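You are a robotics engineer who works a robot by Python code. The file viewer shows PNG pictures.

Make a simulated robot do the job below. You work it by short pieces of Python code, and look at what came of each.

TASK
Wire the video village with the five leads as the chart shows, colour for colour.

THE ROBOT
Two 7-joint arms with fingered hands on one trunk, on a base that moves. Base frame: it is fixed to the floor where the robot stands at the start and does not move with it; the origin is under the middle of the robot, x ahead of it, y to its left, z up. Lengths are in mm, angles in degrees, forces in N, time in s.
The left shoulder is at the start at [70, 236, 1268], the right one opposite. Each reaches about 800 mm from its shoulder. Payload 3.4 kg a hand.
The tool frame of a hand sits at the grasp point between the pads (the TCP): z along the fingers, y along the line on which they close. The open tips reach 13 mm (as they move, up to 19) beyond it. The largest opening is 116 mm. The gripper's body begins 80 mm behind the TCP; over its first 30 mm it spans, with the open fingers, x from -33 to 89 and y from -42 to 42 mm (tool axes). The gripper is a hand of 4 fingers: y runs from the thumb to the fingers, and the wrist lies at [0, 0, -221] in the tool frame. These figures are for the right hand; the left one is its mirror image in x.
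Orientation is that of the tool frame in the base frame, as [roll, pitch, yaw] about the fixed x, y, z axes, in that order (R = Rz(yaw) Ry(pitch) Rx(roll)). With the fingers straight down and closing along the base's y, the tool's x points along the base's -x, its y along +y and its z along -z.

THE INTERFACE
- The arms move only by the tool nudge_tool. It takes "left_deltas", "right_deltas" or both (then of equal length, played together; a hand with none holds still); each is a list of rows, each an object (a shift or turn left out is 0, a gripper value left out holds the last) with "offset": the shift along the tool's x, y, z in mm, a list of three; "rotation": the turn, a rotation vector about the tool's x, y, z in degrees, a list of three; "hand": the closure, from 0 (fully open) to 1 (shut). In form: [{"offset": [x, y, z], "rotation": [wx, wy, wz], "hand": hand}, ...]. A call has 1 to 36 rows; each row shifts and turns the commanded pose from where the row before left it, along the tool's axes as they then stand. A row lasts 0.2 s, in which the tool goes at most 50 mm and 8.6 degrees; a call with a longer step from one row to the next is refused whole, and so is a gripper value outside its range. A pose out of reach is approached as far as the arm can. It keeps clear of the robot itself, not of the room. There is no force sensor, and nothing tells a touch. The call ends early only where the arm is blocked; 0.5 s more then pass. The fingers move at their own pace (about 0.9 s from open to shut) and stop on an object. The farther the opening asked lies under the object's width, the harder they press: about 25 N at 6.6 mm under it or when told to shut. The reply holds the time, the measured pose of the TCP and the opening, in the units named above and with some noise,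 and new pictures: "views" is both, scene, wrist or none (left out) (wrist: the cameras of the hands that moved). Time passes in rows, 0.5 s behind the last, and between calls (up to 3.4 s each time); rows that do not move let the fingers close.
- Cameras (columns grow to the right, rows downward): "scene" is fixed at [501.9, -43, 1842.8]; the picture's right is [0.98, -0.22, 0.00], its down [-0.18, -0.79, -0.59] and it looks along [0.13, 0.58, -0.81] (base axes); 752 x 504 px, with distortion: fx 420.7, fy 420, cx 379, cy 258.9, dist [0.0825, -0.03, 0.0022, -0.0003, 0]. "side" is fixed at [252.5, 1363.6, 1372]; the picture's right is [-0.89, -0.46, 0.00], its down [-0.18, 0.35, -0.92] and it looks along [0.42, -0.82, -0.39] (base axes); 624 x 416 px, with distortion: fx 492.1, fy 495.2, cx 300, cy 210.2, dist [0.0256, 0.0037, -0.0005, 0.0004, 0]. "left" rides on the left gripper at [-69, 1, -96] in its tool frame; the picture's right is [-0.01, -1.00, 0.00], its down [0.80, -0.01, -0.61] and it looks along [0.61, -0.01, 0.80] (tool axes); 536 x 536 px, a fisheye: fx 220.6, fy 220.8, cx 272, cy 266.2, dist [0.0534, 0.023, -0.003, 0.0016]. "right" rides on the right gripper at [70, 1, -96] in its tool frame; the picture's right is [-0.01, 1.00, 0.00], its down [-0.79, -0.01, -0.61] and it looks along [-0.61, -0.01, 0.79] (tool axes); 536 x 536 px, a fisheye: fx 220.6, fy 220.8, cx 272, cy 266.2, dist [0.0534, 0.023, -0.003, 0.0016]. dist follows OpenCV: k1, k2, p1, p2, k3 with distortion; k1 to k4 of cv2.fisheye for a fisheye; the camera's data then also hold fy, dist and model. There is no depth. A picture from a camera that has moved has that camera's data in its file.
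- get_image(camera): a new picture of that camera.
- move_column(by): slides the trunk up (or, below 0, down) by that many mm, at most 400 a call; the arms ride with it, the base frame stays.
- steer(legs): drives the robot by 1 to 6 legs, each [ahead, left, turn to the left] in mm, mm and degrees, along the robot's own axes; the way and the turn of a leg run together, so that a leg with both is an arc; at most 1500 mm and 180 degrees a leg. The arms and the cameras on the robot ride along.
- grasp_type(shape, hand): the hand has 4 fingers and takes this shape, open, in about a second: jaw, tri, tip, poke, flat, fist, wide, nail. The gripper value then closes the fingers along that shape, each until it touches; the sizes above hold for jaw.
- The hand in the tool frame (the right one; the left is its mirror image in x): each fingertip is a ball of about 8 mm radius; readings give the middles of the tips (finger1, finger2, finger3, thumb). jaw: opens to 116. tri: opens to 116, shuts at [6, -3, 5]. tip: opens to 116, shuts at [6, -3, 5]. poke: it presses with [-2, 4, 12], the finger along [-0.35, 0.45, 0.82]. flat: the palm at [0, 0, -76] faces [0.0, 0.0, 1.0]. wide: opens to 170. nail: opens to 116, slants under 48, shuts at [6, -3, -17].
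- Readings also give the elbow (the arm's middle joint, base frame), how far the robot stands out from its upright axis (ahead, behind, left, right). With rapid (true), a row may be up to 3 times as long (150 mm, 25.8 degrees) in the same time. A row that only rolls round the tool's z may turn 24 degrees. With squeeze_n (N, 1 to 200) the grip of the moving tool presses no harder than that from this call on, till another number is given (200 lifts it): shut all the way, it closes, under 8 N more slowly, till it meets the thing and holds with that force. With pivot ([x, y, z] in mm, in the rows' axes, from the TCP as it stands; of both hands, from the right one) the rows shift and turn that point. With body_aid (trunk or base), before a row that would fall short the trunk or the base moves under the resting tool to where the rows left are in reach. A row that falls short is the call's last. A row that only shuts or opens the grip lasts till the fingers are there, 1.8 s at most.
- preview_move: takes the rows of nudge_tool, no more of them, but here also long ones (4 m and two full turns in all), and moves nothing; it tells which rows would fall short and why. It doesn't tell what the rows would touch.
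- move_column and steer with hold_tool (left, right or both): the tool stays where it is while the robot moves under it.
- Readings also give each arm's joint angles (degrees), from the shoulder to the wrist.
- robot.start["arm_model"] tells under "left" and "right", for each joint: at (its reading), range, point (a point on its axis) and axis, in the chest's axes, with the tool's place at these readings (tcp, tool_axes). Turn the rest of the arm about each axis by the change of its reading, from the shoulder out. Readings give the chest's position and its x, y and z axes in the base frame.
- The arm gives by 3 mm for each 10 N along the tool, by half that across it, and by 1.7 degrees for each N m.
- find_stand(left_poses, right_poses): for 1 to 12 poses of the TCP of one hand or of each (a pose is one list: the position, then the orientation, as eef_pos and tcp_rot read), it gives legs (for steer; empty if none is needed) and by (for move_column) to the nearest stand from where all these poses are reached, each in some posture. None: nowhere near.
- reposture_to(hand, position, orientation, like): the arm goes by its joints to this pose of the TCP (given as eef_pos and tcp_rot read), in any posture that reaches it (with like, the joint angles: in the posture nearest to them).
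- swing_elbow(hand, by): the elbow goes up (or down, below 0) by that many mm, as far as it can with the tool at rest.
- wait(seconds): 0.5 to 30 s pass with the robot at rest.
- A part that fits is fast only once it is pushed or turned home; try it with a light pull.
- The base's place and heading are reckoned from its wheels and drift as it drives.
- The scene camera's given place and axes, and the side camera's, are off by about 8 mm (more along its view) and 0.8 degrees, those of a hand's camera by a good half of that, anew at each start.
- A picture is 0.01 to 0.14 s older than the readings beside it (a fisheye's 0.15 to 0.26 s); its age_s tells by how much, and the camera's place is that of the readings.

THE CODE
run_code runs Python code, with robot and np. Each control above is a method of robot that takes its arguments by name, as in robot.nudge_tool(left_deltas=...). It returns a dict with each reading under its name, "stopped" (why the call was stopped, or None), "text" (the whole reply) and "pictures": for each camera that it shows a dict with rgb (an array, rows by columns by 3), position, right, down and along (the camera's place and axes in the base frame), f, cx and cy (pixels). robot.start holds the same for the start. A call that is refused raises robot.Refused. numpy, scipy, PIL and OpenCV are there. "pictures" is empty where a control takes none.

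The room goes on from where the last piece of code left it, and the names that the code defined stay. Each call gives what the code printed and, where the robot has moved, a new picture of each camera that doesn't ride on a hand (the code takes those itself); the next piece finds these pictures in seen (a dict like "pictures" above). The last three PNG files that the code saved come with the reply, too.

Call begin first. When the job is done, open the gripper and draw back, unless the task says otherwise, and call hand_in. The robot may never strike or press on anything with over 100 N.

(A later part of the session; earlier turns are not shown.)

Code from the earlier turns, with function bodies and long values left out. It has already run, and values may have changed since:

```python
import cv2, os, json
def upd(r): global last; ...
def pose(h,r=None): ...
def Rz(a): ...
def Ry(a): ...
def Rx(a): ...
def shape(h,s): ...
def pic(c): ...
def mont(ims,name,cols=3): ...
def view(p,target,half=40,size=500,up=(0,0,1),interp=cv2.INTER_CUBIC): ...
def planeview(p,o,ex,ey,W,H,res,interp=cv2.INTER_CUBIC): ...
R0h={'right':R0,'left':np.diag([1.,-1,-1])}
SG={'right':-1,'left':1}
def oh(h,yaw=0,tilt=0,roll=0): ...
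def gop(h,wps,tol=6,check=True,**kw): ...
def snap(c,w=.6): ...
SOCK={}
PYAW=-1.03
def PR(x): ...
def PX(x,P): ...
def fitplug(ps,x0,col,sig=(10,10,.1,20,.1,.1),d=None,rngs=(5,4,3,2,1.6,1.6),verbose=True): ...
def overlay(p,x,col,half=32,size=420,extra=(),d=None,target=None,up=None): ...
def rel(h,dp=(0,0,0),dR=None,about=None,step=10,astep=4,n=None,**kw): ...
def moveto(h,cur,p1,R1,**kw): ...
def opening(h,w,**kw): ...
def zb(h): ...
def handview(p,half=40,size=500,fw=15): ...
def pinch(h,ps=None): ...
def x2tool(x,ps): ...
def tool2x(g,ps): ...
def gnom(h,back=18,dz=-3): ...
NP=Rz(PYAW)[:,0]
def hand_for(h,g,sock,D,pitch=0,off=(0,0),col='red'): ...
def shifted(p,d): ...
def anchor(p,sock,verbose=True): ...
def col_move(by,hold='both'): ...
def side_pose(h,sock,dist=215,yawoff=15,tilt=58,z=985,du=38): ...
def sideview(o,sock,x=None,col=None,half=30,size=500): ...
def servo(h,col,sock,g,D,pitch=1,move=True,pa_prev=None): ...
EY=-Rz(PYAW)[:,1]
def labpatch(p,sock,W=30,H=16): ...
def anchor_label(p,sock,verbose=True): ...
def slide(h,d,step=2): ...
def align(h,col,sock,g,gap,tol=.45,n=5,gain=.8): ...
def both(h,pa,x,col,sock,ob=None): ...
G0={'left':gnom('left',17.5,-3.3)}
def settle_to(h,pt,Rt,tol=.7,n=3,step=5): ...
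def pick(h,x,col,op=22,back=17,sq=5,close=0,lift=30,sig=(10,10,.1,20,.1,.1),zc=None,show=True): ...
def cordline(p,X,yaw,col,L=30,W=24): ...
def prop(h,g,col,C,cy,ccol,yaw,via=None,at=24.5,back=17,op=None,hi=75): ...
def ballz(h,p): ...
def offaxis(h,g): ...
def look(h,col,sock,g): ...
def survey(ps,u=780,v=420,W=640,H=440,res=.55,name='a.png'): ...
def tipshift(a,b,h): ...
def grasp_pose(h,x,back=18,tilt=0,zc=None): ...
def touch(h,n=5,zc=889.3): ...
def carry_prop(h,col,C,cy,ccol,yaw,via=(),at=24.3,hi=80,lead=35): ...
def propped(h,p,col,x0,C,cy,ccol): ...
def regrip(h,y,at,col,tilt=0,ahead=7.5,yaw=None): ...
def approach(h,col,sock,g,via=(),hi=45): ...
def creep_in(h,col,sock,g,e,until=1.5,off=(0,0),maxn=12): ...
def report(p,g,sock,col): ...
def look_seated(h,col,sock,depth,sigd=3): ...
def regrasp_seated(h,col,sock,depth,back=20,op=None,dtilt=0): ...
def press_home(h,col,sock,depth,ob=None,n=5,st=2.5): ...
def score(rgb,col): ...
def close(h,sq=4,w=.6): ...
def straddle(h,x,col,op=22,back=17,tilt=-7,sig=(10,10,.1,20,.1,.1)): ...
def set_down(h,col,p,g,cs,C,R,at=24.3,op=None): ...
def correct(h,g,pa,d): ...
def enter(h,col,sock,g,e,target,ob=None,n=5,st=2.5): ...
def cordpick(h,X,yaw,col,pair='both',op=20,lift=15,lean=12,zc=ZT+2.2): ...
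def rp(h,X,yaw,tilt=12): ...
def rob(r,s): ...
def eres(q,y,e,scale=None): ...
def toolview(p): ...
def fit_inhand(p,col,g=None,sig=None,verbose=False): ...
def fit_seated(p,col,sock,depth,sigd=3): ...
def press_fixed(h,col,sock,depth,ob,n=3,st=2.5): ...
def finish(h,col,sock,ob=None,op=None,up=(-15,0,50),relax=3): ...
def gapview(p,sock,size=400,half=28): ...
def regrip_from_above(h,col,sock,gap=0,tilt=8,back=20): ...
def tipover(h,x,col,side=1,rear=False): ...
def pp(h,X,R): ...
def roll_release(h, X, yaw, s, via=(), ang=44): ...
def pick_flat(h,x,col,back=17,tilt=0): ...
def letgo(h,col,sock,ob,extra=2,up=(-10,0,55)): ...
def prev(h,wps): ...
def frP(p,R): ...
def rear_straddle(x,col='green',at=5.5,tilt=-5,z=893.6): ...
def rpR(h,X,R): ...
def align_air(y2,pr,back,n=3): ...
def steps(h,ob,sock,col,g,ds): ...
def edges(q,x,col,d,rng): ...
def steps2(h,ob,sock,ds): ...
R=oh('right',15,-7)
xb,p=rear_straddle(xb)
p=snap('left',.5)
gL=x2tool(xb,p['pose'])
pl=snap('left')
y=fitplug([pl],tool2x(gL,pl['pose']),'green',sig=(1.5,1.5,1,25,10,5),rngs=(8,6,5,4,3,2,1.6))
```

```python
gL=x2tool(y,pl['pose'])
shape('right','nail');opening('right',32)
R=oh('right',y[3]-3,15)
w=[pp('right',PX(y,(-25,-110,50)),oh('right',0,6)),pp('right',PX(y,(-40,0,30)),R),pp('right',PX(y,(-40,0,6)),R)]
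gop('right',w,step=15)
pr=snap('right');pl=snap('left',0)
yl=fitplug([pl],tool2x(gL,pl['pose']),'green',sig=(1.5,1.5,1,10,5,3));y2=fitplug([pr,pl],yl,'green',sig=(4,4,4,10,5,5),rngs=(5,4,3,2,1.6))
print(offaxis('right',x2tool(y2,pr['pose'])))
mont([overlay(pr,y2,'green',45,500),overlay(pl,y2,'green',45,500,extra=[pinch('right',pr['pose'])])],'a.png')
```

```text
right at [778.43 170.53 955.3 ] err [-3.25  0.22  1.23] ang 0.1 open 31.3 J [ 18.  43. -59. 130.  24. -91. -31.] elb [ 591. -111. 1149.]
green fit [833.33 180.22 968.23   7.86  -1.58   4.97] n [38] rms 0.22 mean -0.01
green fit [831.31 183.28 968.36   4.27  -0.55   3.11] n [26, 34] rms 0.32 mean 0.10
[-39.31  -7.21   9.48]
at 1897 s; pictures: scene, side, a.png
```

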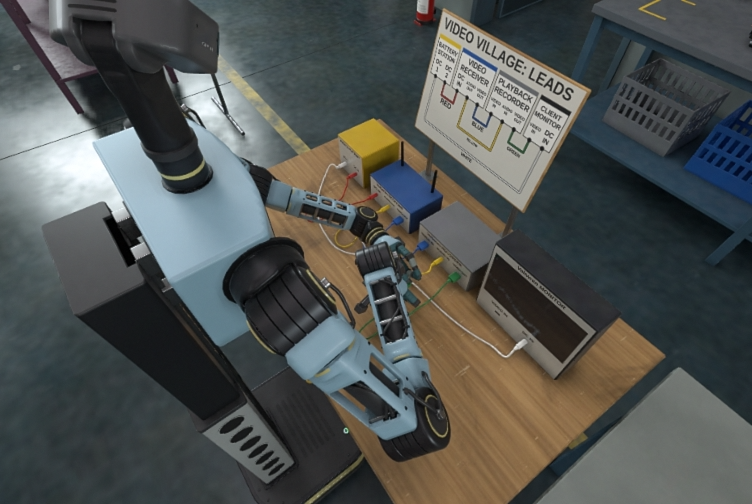

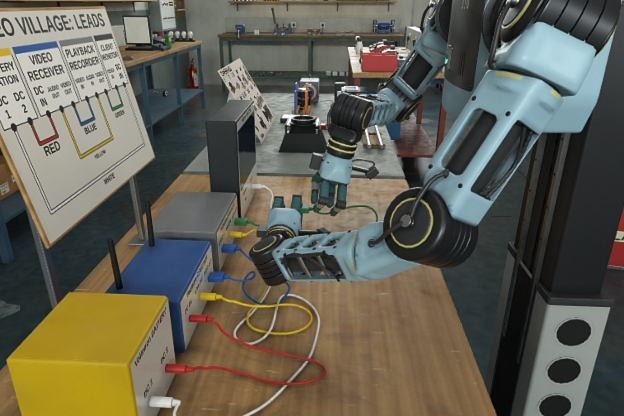

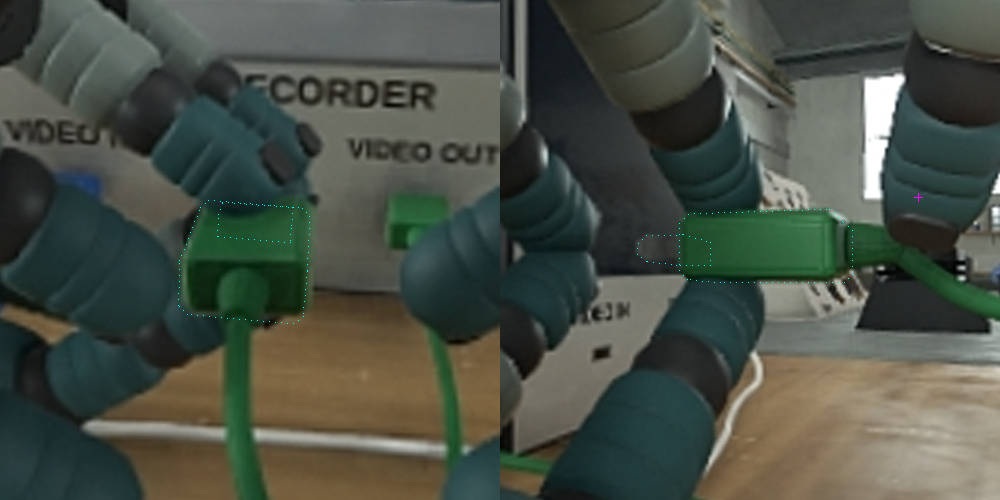

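```python
def align_air(y2,pr,backs,tilt=15):
    for back in backs:
        R=PR(y2)@Ry(-tilt)@R0h['right'];t,_=pp('right',PX(y2,(-back,0,0)),R)
        moveto('right',pr['pose'],t,R,step=4,astep=2)
        pr=snap('right');pl=snap('left',0)
        y2=fitplug([pr,pl],y2,'green',sig=(2,2,2,5,2,3),rngs=(3,2,1.6));o=offaxis('right',x2tool(y2,pr['pose']));print(o)
    mont([overlay(pr,y2,'green',45,500),overlay(pl,y2,'green',45,500,extra=[pinch('right',pr['pose'])])],'a.png');return y2,pr
y2,pr=align_air(y2,pr,[37,27,21.5])
```

```text
green fit [830.73 183.83 969.6    3.45   0.66  -5.  ] n [21, 24] rms 0.28 mean -0.01
[-35.86  -0.44  -0.5 ]
green fit [831.28 183.05 969.37   4.36   0.48  -4.67] n [12, 10] rms 0.16 mean -0.01
[-29.08  -0.07   1.04]
green fit [830.61 184.6  969.88   5.18   0.44  -2.19] n [24, 9] rms 0.26 mean 0.02
[-20.67   0.25  -0.99]
at 1902 s; pictures: scene, side, a.png
```

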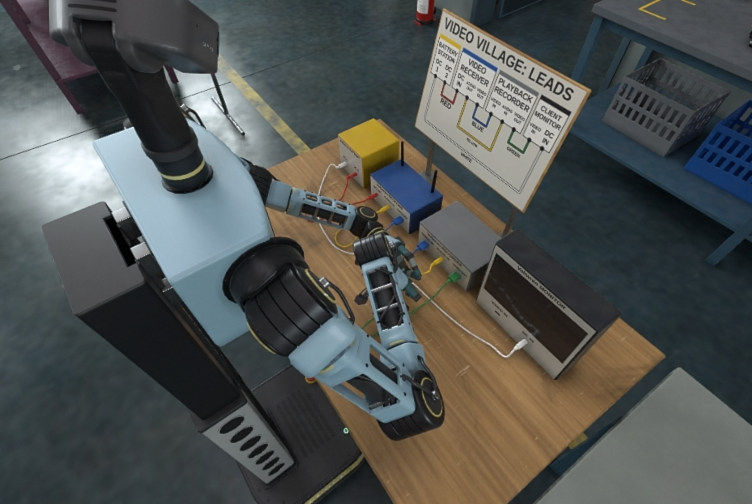

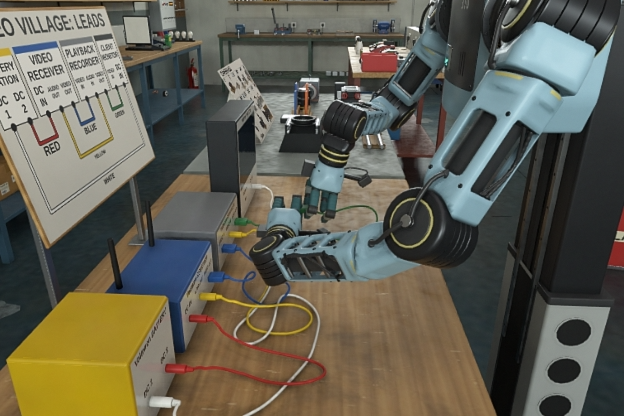

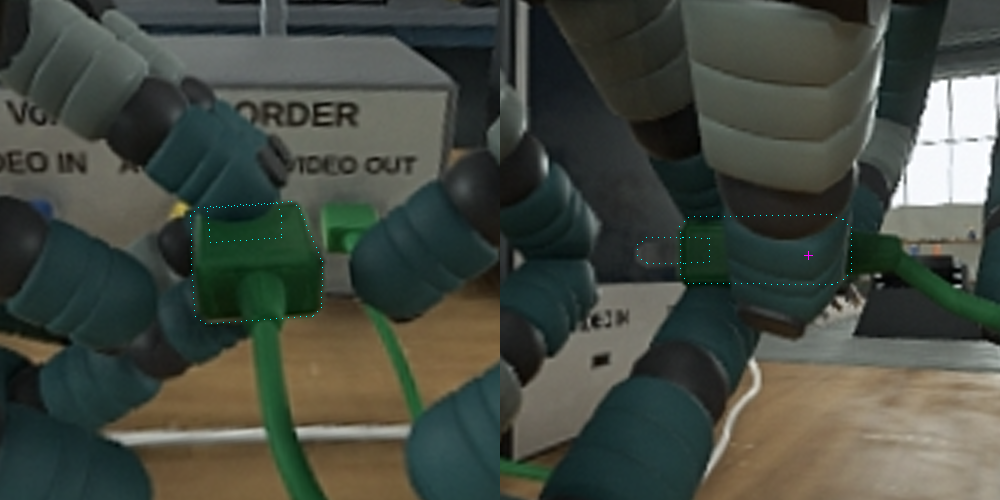

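```python
R=oh('right',y2[3],15.4,-.5);moveto('right',pr['pose'],*pp('right',PX(y2,(-21.5,0,.6)),R),step=2,astep=2)
pr=snap('right');pl=snap('left',0)
y2=fitplug([pr,pl],y2,'green',sig=(2,2,2,5,2,3),rngs=(3,2,1.6));g=x2tool(y2,pr['pose']);print(offaxis('right',g))
mont([overlay(pr,y2,'green',45,500),overlay(pl,y2,'green',45,500,extra=[pinch('right',pr['pose'])])],'a.png')
```

```text
green fit [831.27 183.27 969.99   5.11  -0.93  -4.47] n [25, 11] rms 0.28 mean 0.08
[-20.88  -0.03   0.65]
at 1904 s; pictures: scene, side, a.png
```

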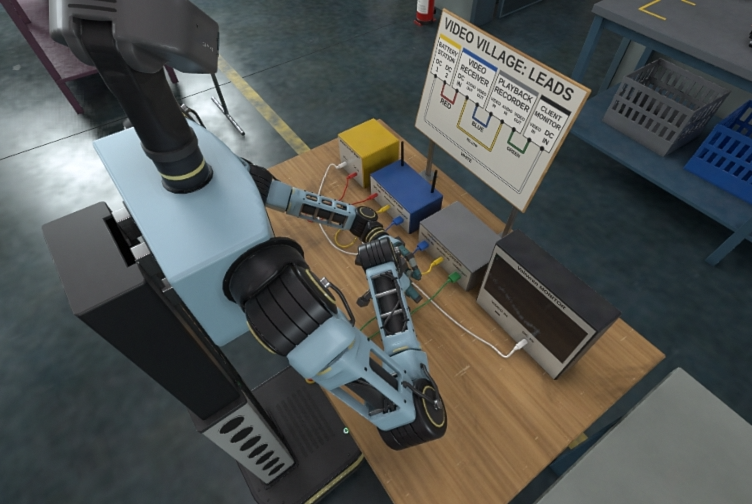

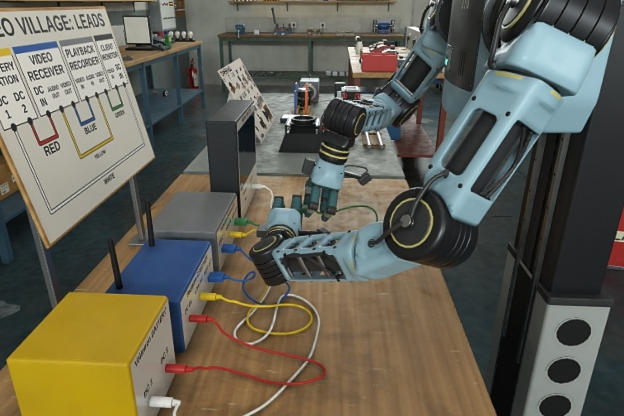

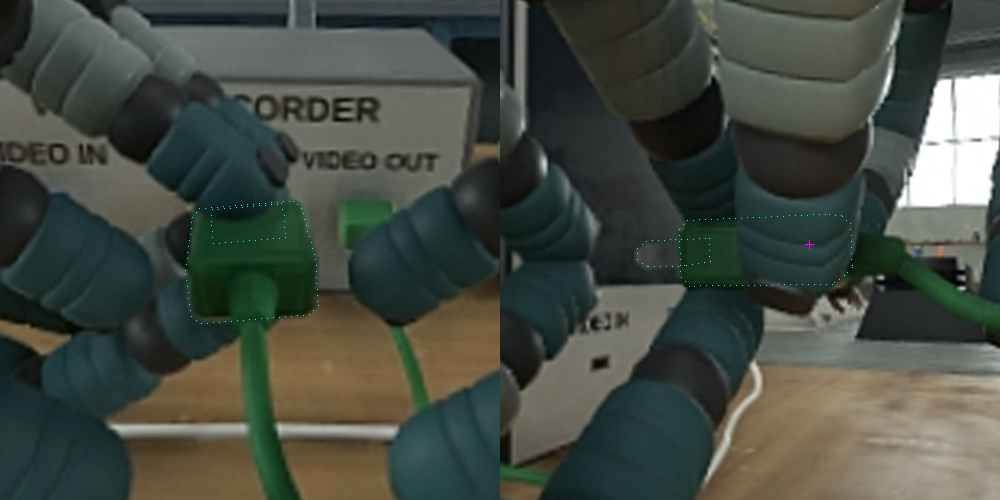

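```python
M=R0h['right'];pin=M@np.array([19*SG['right'],0,zb('right')]);yy=np.r_[0,0,0,0,-14,0.];yy[:3]=pin-PR(yy)@[-20.9,0,.5];G0['right']=x2tool(yy,(np.zeros(3),M))
opening('right',10,squeeze_n=12);upd(robot.wait(seconds=.6));a=handview(snap('right',0),40,450)
opening('left',24);rel('left',(12,0,0),step=4);rel('left',(0,60,5),step=10)
pr=snap('right');pl=snap('left',0);g=fit_inhand(pr,'green',verbose=True);x=tool2x(g,pr['pose'])
mont([a,overlay(pr,x,'green',40,450),overlay(pl,x,'green',40,450)],'a.png',3)
```

```text
in hand: pinch at [-19.99  -0.77   0.76] yaw -3.2 pitch -14.3 roll -2.7 n 19 rms 0.12 scale 0.989
at 1913 s; pictures: scene, side, a.png
```

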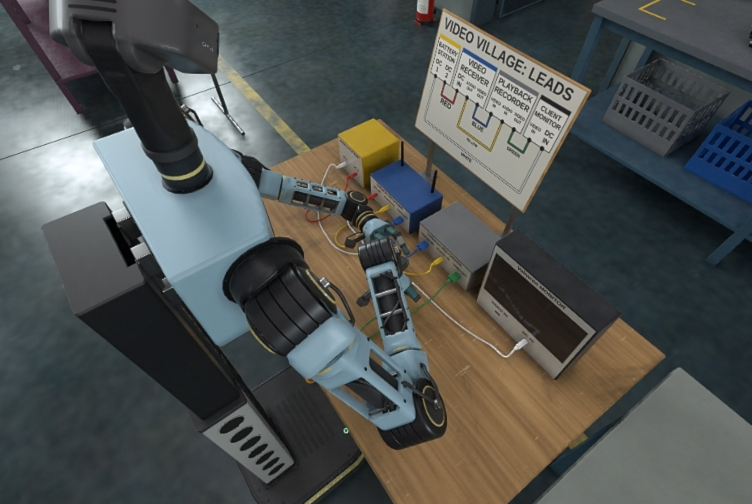

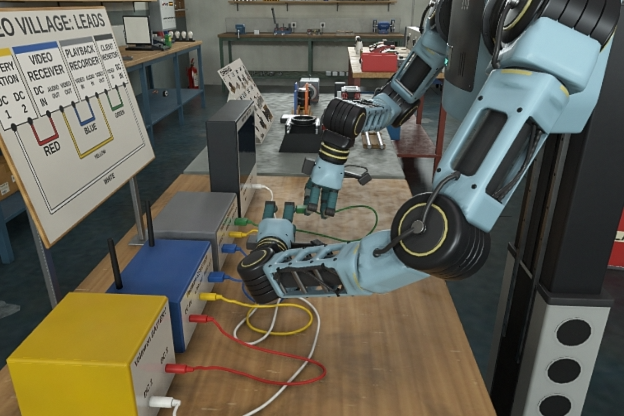

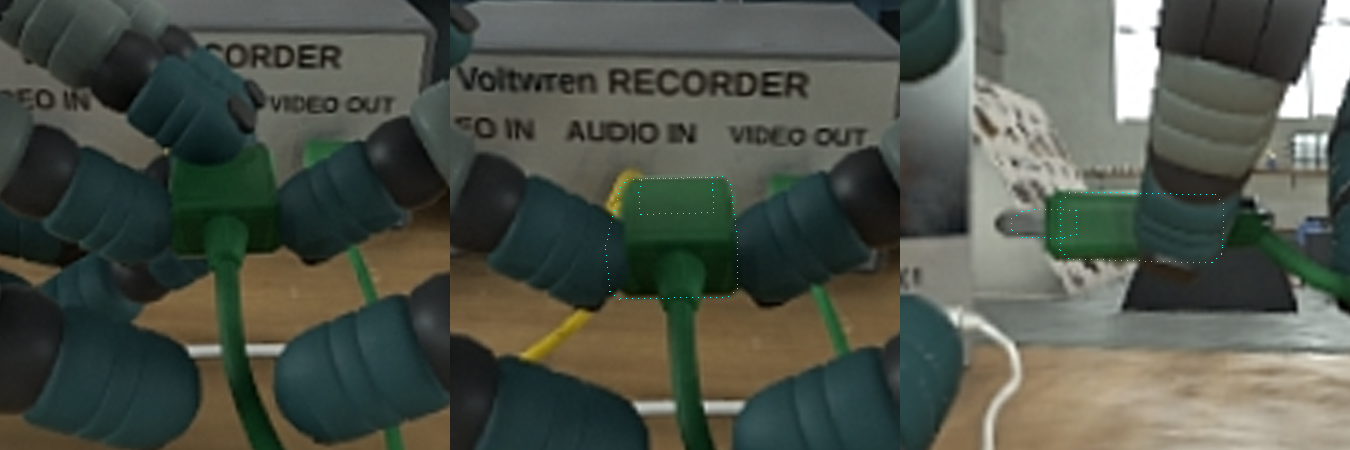

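```python
yy=np.r_[0,0,0,0,-14,-1.];yy[:3]=pin-PR(yy)@[-22,0,.5];g=G0['right']=x2tool(yy,(np.zeros(3),M))
p0,R0=pose('left')
gop('left',[(p0+[-10,70,45],R0),([820,430,1030],oh('left',0,0,-30)),([820,440,1030],oh('left',0))])
g,pa,x,e=approach('right','green','mvi',g,hi=35,via=[([815,70,955],oh('right',0,15))])
pm,Rm=side_pose('left','mvi',dist=320,du=110,z=1060);po,Ro=side_pose('left','mvi',dist=220,z=1000)
gop('left',[(pm,Rm),(po,Ro)])
g,pa,x,e=look('right','green','mvi',g)
both('right',pa,x,'green','mvi','left')
```

```text
left at [ 821.28  438.31 1028.6 ] err [ 1.28 -1.69 -1.4 ] ang 0.4 open 24.6 J [ 58.  48. -75. 122.  67. -92. -20.] elb [ 687.  715. 1249.]
right at [896.25   4.49 899.9 ] err [ 2.82 -2.63  1.13] ang 0.2 open 10.3 J [ 20.  54. -46. 102.  44. -67. -51.] elb [ 587. -152. 1191.]
  tip [-29.4  -2.9  -1.5] ypr -2.3 -2.9 0.3 pinch [-22.3  -0.2   0.6]
  tip [-19.1   0.2   0.5] ypr 1.8 0.3 1.1 pinch [-22.3   0.3   0.7]
left at [887.5  129.55 946.2 ] err [-0.47 -1.19  1.13] ang 0.4 open 24.6 J [  67.   12. -114.   79.   -9.   -3. -100.] elb [ 762.  560. 1228.]
  tip [-19.7  -0.6   0.4] ypr 1.4 0.4 1.0 pinch [-22.2   0.1   0.7]
at 1930 s; pictures: scene, side, a.png
```

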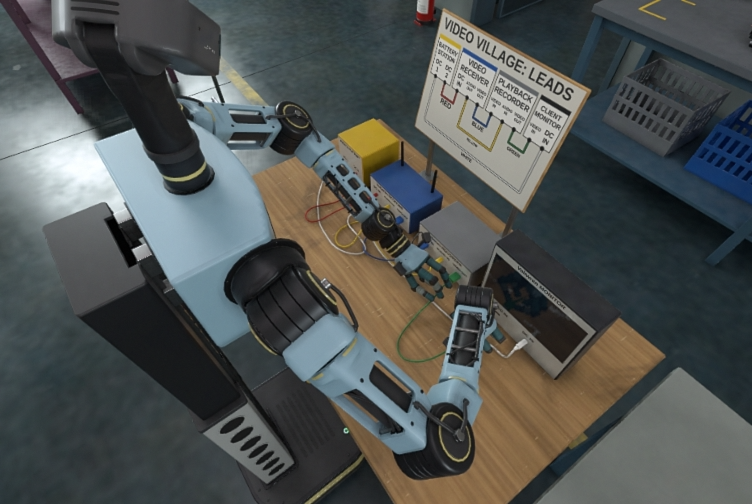

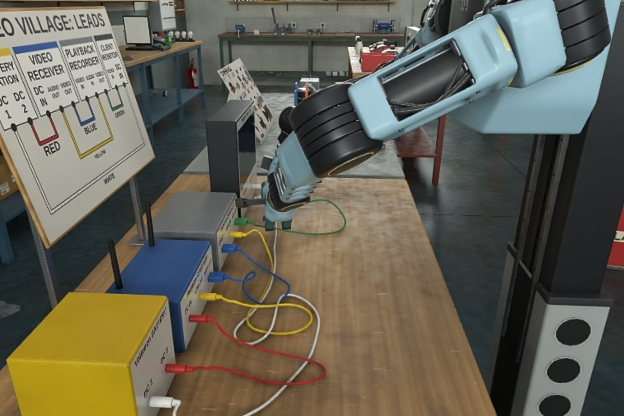

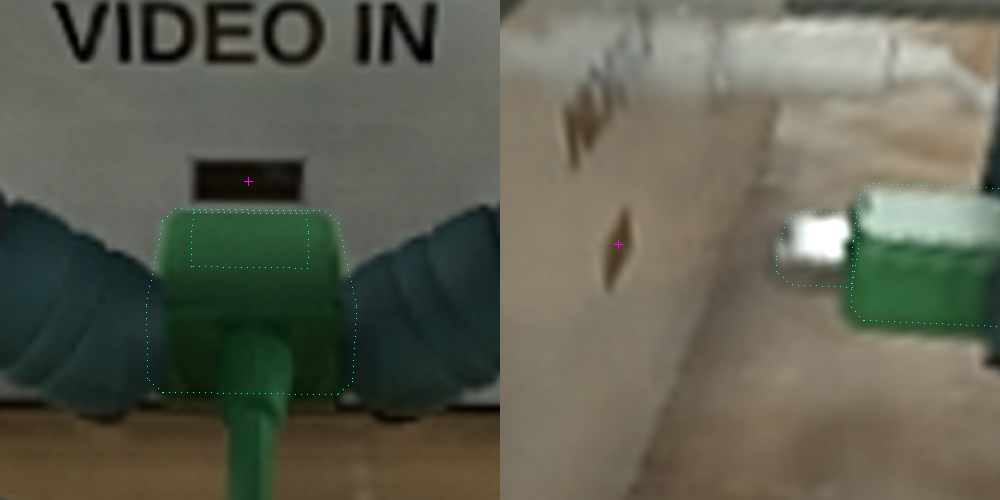

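```python
rel('right',(0,0,0),Rz(PYAW-1)@Ry(1.5)@Rz(-PYAW),about=PX(x,(9,0,0)),step=2,astep=1.5)
g=correct('right',g,pa,(.8,0,0))
g,pa,x,e=look('right','green','mvi',g)
g,pa,x,e=creep_in('right','green','mvi',g,e,until=-3.8)
both('right',pa,x,'green','mvi','left')
```

```text
tip [-18.5   1.1  -0.4] ypr 0.4 -1.8 0.6 pinch [-23.5   0.1   0.8]
  tip [-12.8   0.3  -0.3] ypr 0.3 -1.7 1.0 pinch [-23.6   0.1   0.8]
  tip [-8.8 -0.   0.4] ypr 0.4 0.4 1.4 pinch [-22.1   0.1   1.2]
  tip [-6.5  0.6  0.2] ypr -0.7 -0.4 1.3 pinch [-22.4  -0.2   1.1]
  tip [-2.1  1.  -1.9] ypr 0.0 -2.1 1.4 pinch [-23.6  -0.    0.9]
at 1937 s; pictures: scene, side, a.png
```

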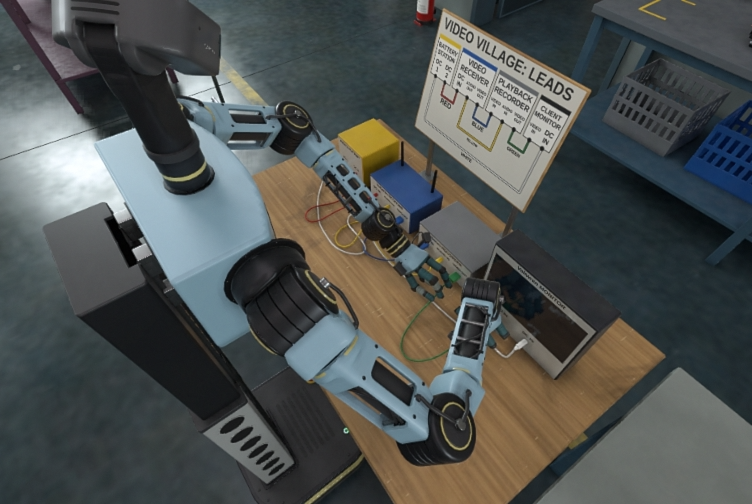

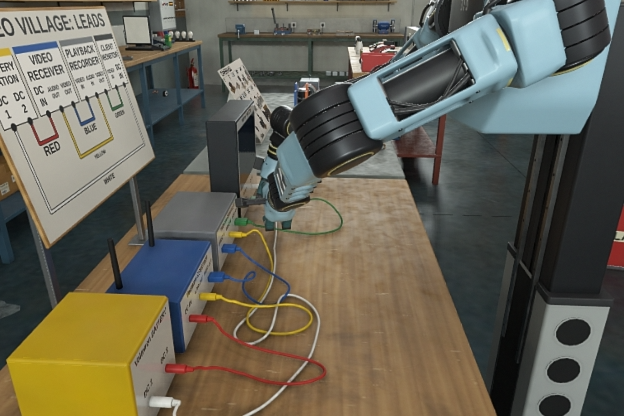

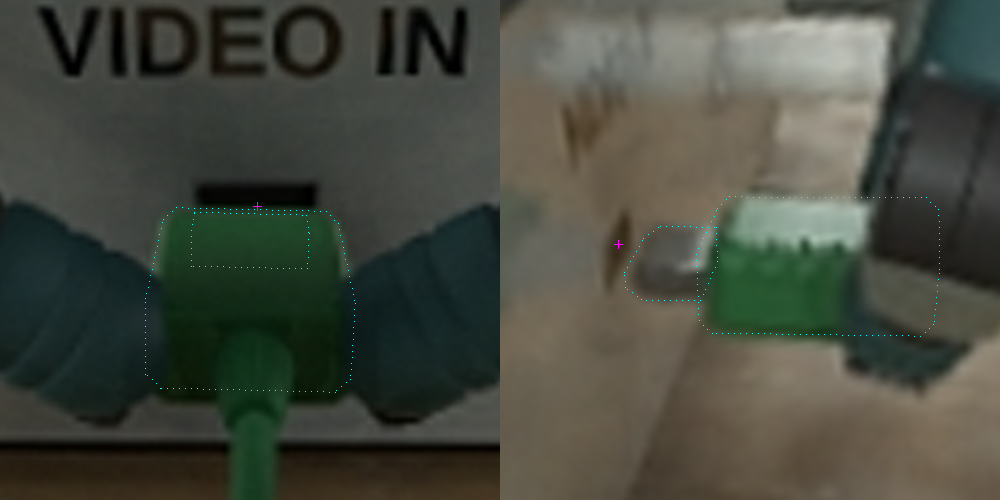

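```python
slide('right',(1,-.7,1.1),step=2.5);g,pa,x,e=look('right','green','mvi',g)
both('right',pa,x,'green','mvi','left')
```

```text
tip [-2.6 -0.   0.1] ypr 0.0 -0.0 2.6 pinch [-22.2  -0.    1.1]
at 1938 s; pictures: scene, side, a.png
```

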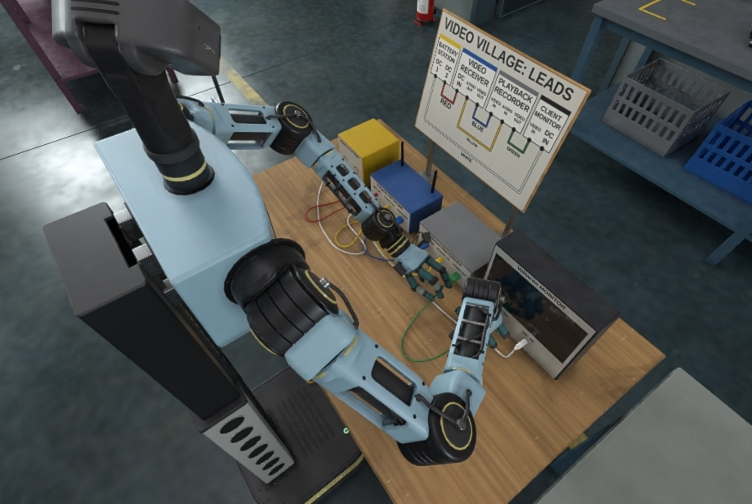

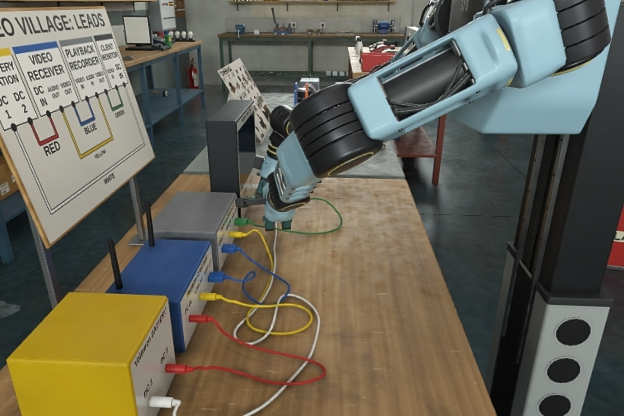

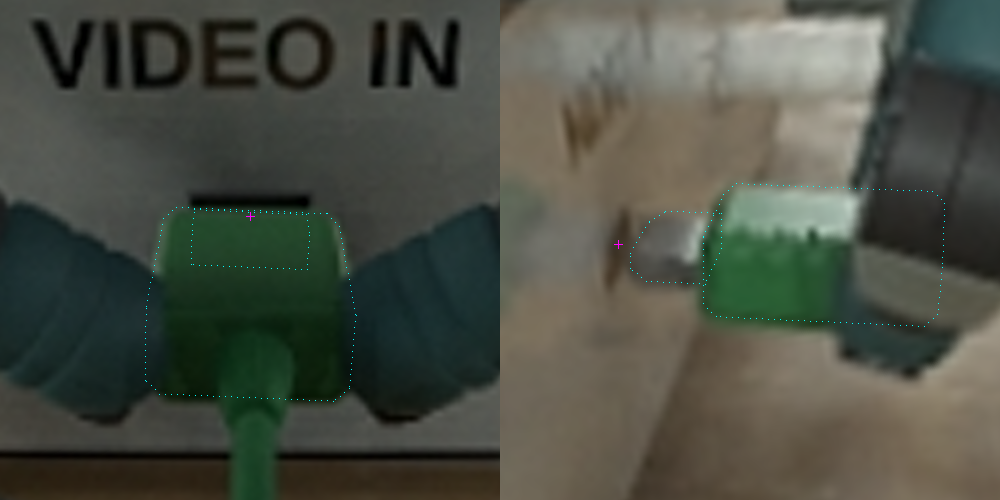

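```python
steps2('right','left','mvi',[(2.5,0,0),(2.5,0,0),(2.5,0,0)])
```

```text
at 1942 s; pictures: scene, side, a.png
```

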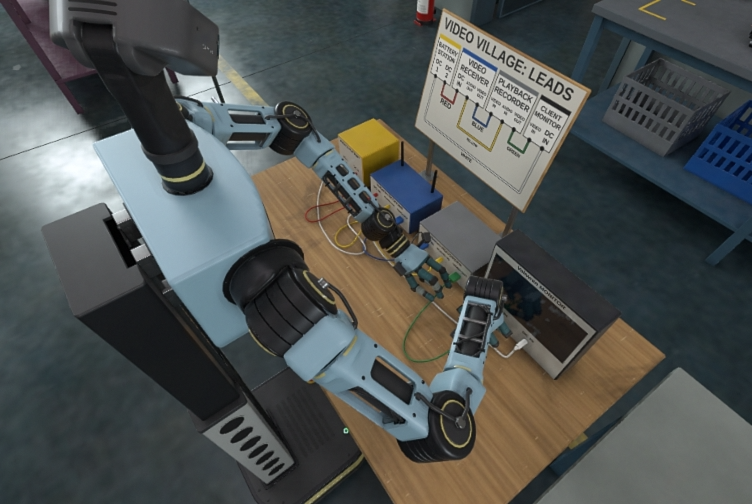

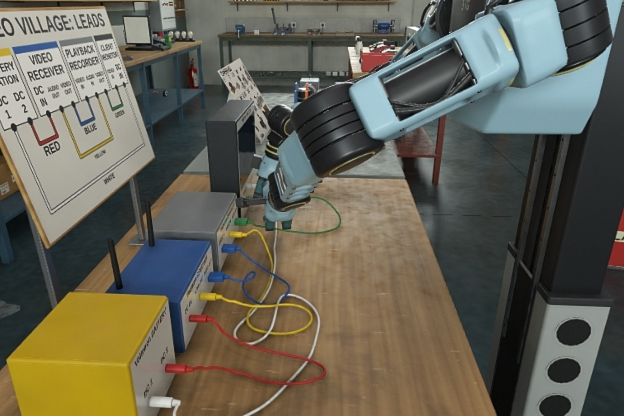

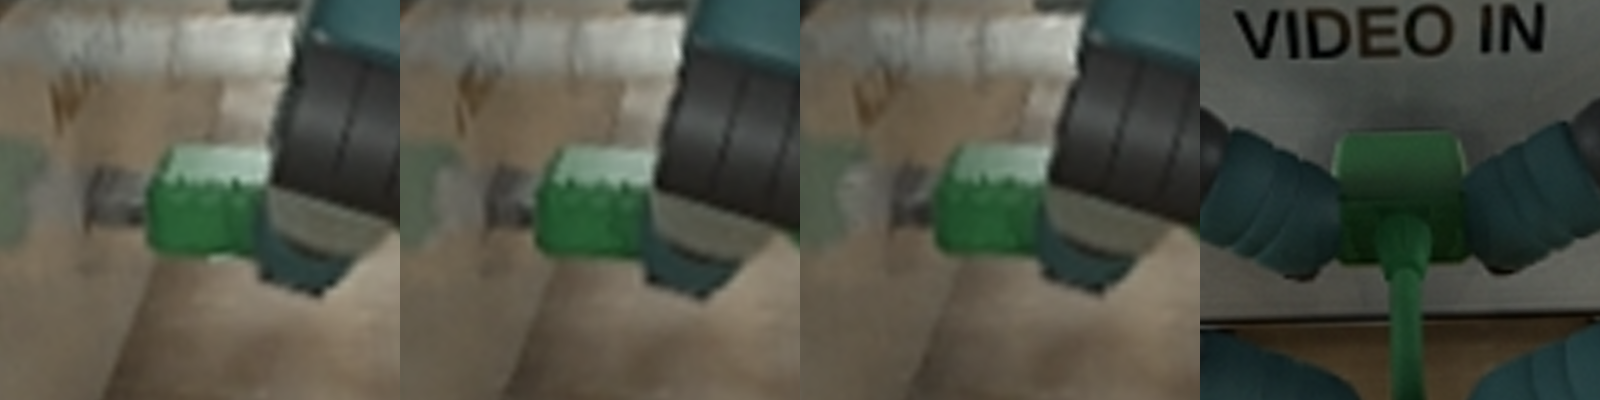

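```python
rel('right',(0,0,0),Rz(PYAW)@Rx(-1.5)@Rz(-PYAW),about=SOCK['mvi']+(pose('right')[0]-snap('right',0)['pose'][0]),step=2,astep=1)
steps2('right','left','mvi',[(1,0,0),(2,0,0),(2,0,0)])
```

```text
at 1946 s; pictures: scene, side, a.png
```

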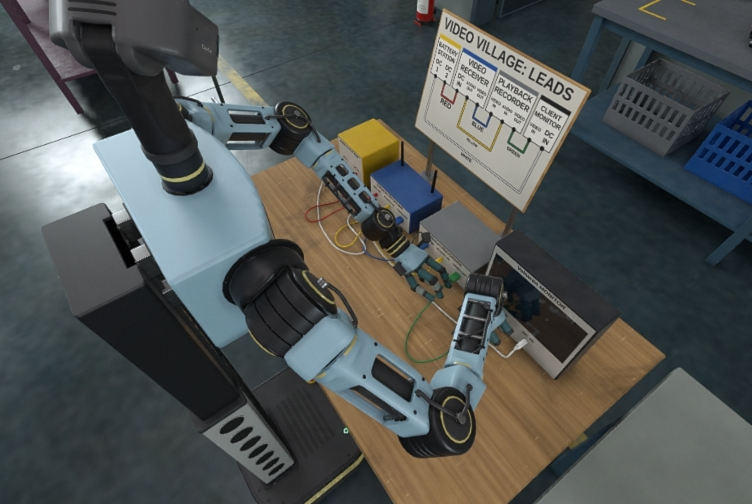

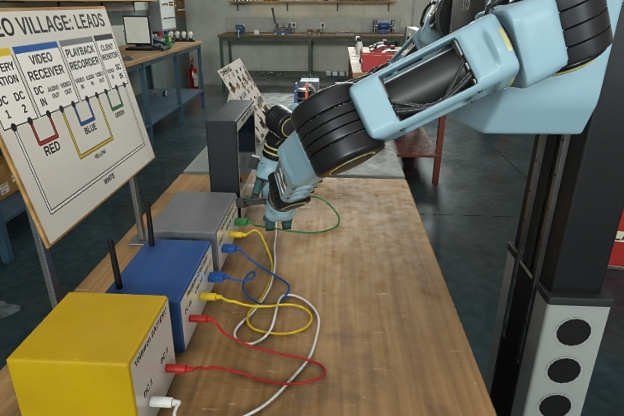

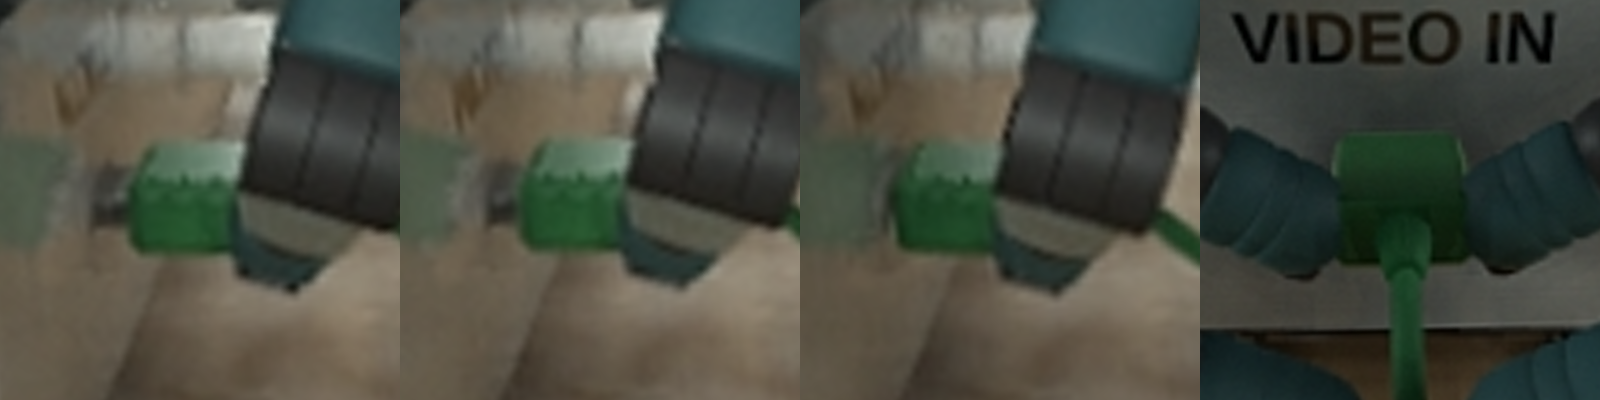

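```python
opening('right',6,squeeze_n=30)
steps2('right','left','mvi',[(1,0,0),(2.5,0,0),(2.5,0,0)])
```

```text
at 1951 s; pictures: scene, side, a.png
```

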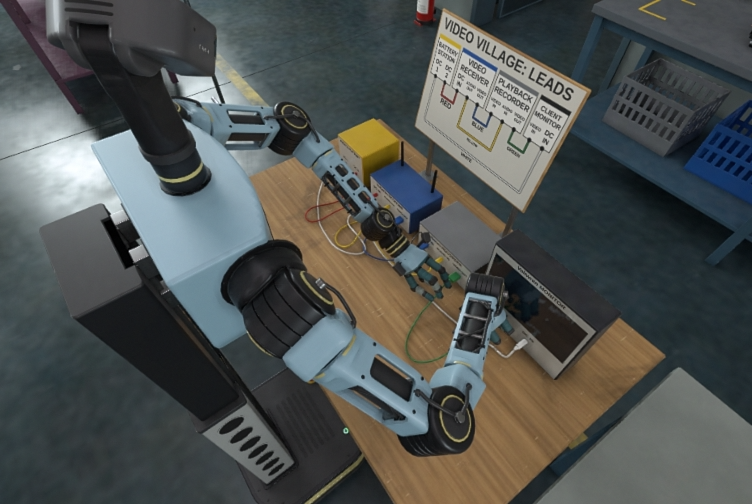

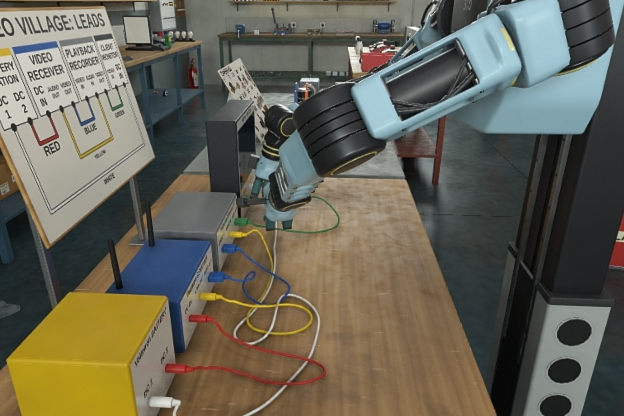

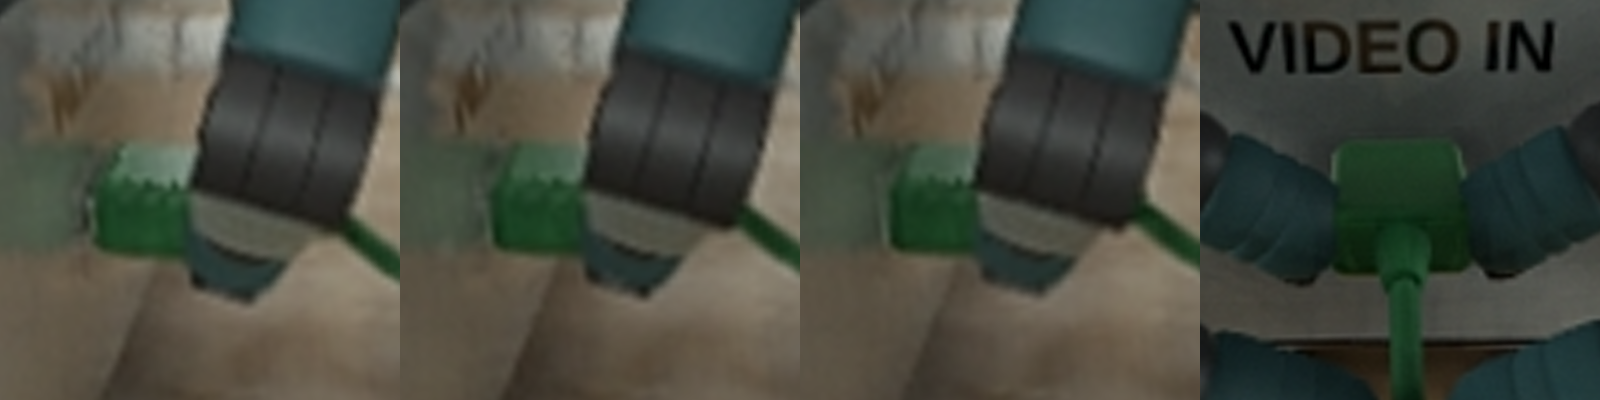

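```python
slide('right',(1.5,0,.3),step=2.5)
letgo('right','green','mvi','left',extra=2,up=(-20,0,55))
```

```text
at 1959 s; pictures: scene, side, a.png
```

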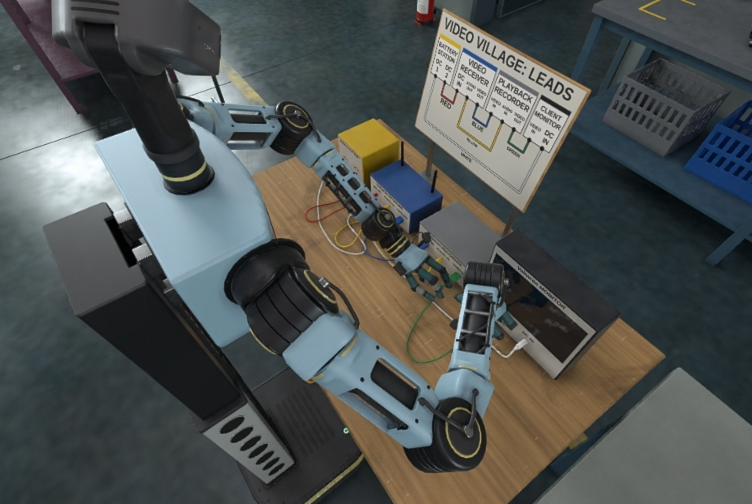

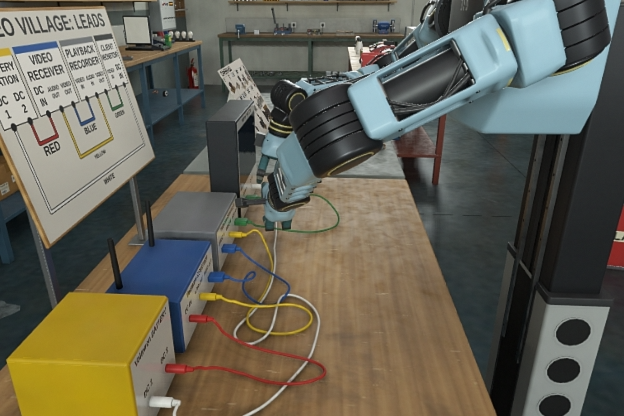

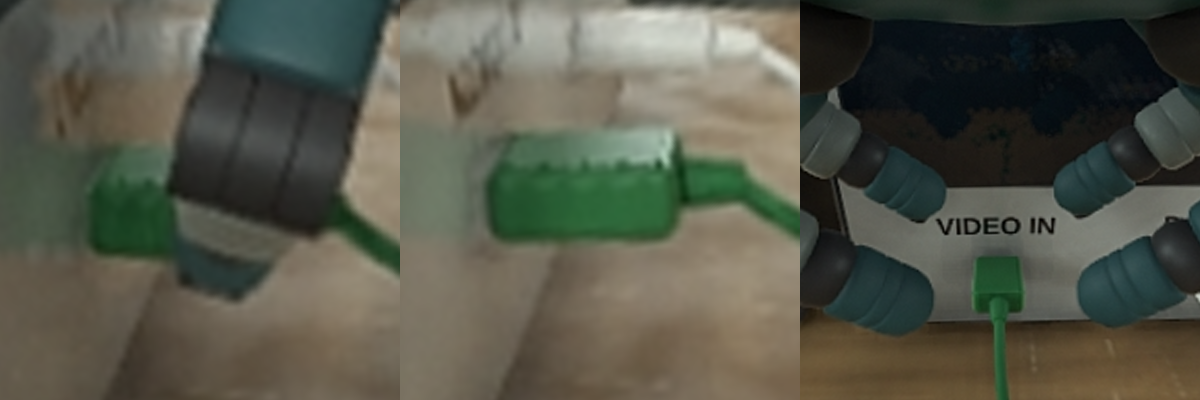

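```python
gop('left',[(pm,Rm),([800,330,1040],oh('left',0)),([800,620,1050],oh('left',0))],quiet=True)
gop('right',[([840,0,1000],oh('right',0))],quiet=True)
shape('right','jaw');opening('right',60)
gop('right',[([840,-20,1005],oh('right',-80)),([850,-50,1005],oh('right',-165))],quiet=True)
ims=[]
def topchk(p,s):
    im=planeview(p,SOCK[s]-NP*14,EY,-NP,60,56,1/6.5).copy();cv2.putText(im,s,(6,350),0,.7,(255,255,255),2);return im
for v_,ss in((-60,['mdc']),(-10,['mvi']),(130,['pvo']),(220,['pau','pvi'])):
    gop('right',[([872,v_,1000],oh('right',-168))],quiet=True);p=snap('right')
    ims+=[topchk(p,s) for s in ss]
mont(ims,'a.png',3)
```

```text
left at [ 800.55  623.23 1045.4 ] err [ 0.55  3.23 -4.6 ] ang 0.2 open 24.6 J [ 47.  85. -62. 127.  78. -80. -48.] elb [ 558.  802. 1329.]
right at [ 846.07  -51.14 1003.4 ] err [-3.93 -1.14 -1.6 ] ang 0.2 open 59.2 J [ 10.  56. -16. 111.  57. -98. 102.] elb [ 562. -164. 1195.]
right at [874.92 -57.95 997.1 ] err [ 2.92  2.05 -2.9 ] ang 0.2 open 59.2 J [ 17.  52. -19. 104.  55. -99. 100.] elb [ 585. -151. 1191.]
right at [ 874.38  -10.72 1002.7 ] err [ 2.38 -0.72  2.7 ] ang 0.2 open 59.2 J [  19.   47.  -23.  108.   52. -103.  107.] elb [ 600. -137. 1175.]
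right at [ 868.08  130.69 1000.5 ] err [-3.92  0.69  0.5 ] ang 0.2 open 59.2 J [  31.   33.  -43.  108.   46. -106.  126.] elb [ 648.  -78. 1152.]
right at [869.81 217.97 998.8 ] err [-2.19 -2.03 -1.2 ] ang 0.2 open 59.2 J [  38.   20.  -52.  101.   43. -108.  134.] elb [ 685.  -13. 1151.]
at 1984 s; pictures: scene, side, a.png
```

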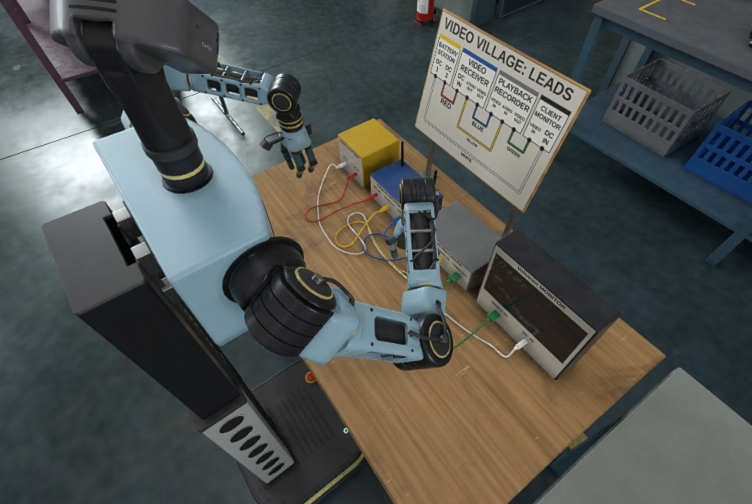

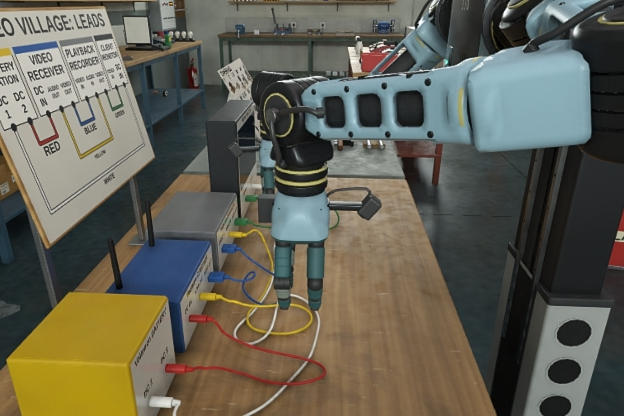

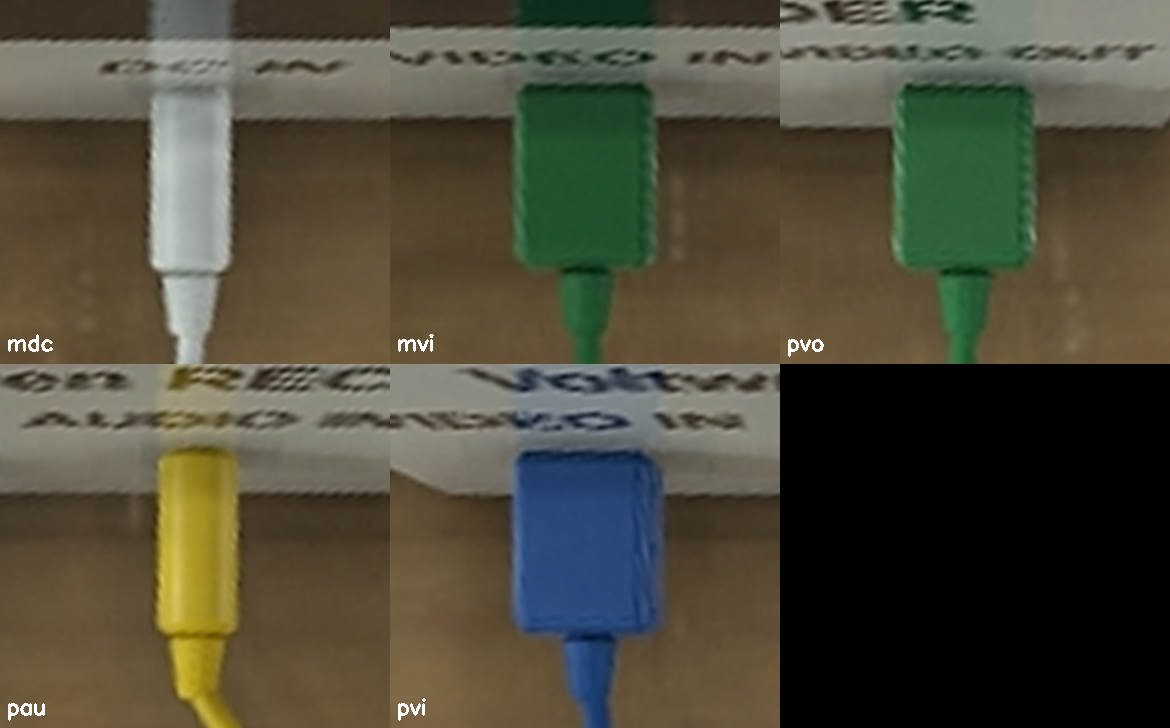

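```python
gop('right',[([830,100,1010],oh('right',-85)),([790,-40,1030],oh('right',0))],quiet=True)
opening('left',60)
gop('left',[([830,620,1020],oh('left',85)),([860,660,1005],oh('left',168))],quiet=True)
ims=[]
for v_,ss in((690,['dc1']),(635,['dc2']),(520,['rdc']),(430,['rau','rvo'])):
    gop('left',[([880,v_,1003],oh('left',168))],quiet=True);p=snap('left')
    ims+=[topchk(p,s) for s in ss]
mont(ims,'a.png',3)
```

```text
right at [ 792.53  -41.79 1028.2 ] err [ 2.53 -1.79 -1.8 ] ang 0.7 open 59.2 J [ 36.  85. -54. 126.  76. -77. -50.] elb [ 550. -212. 1324.]
left at [ 859.25  659.65 1008.9 ] err [-0.75 -0.35  3.9 ] ang 0.4 open 59.3 J [ 42.  75. -58. 107.  75. -80. 109.] elb [ 587.  788. 1294.]
at 2004 s; pictures: scene, side, a.png
```

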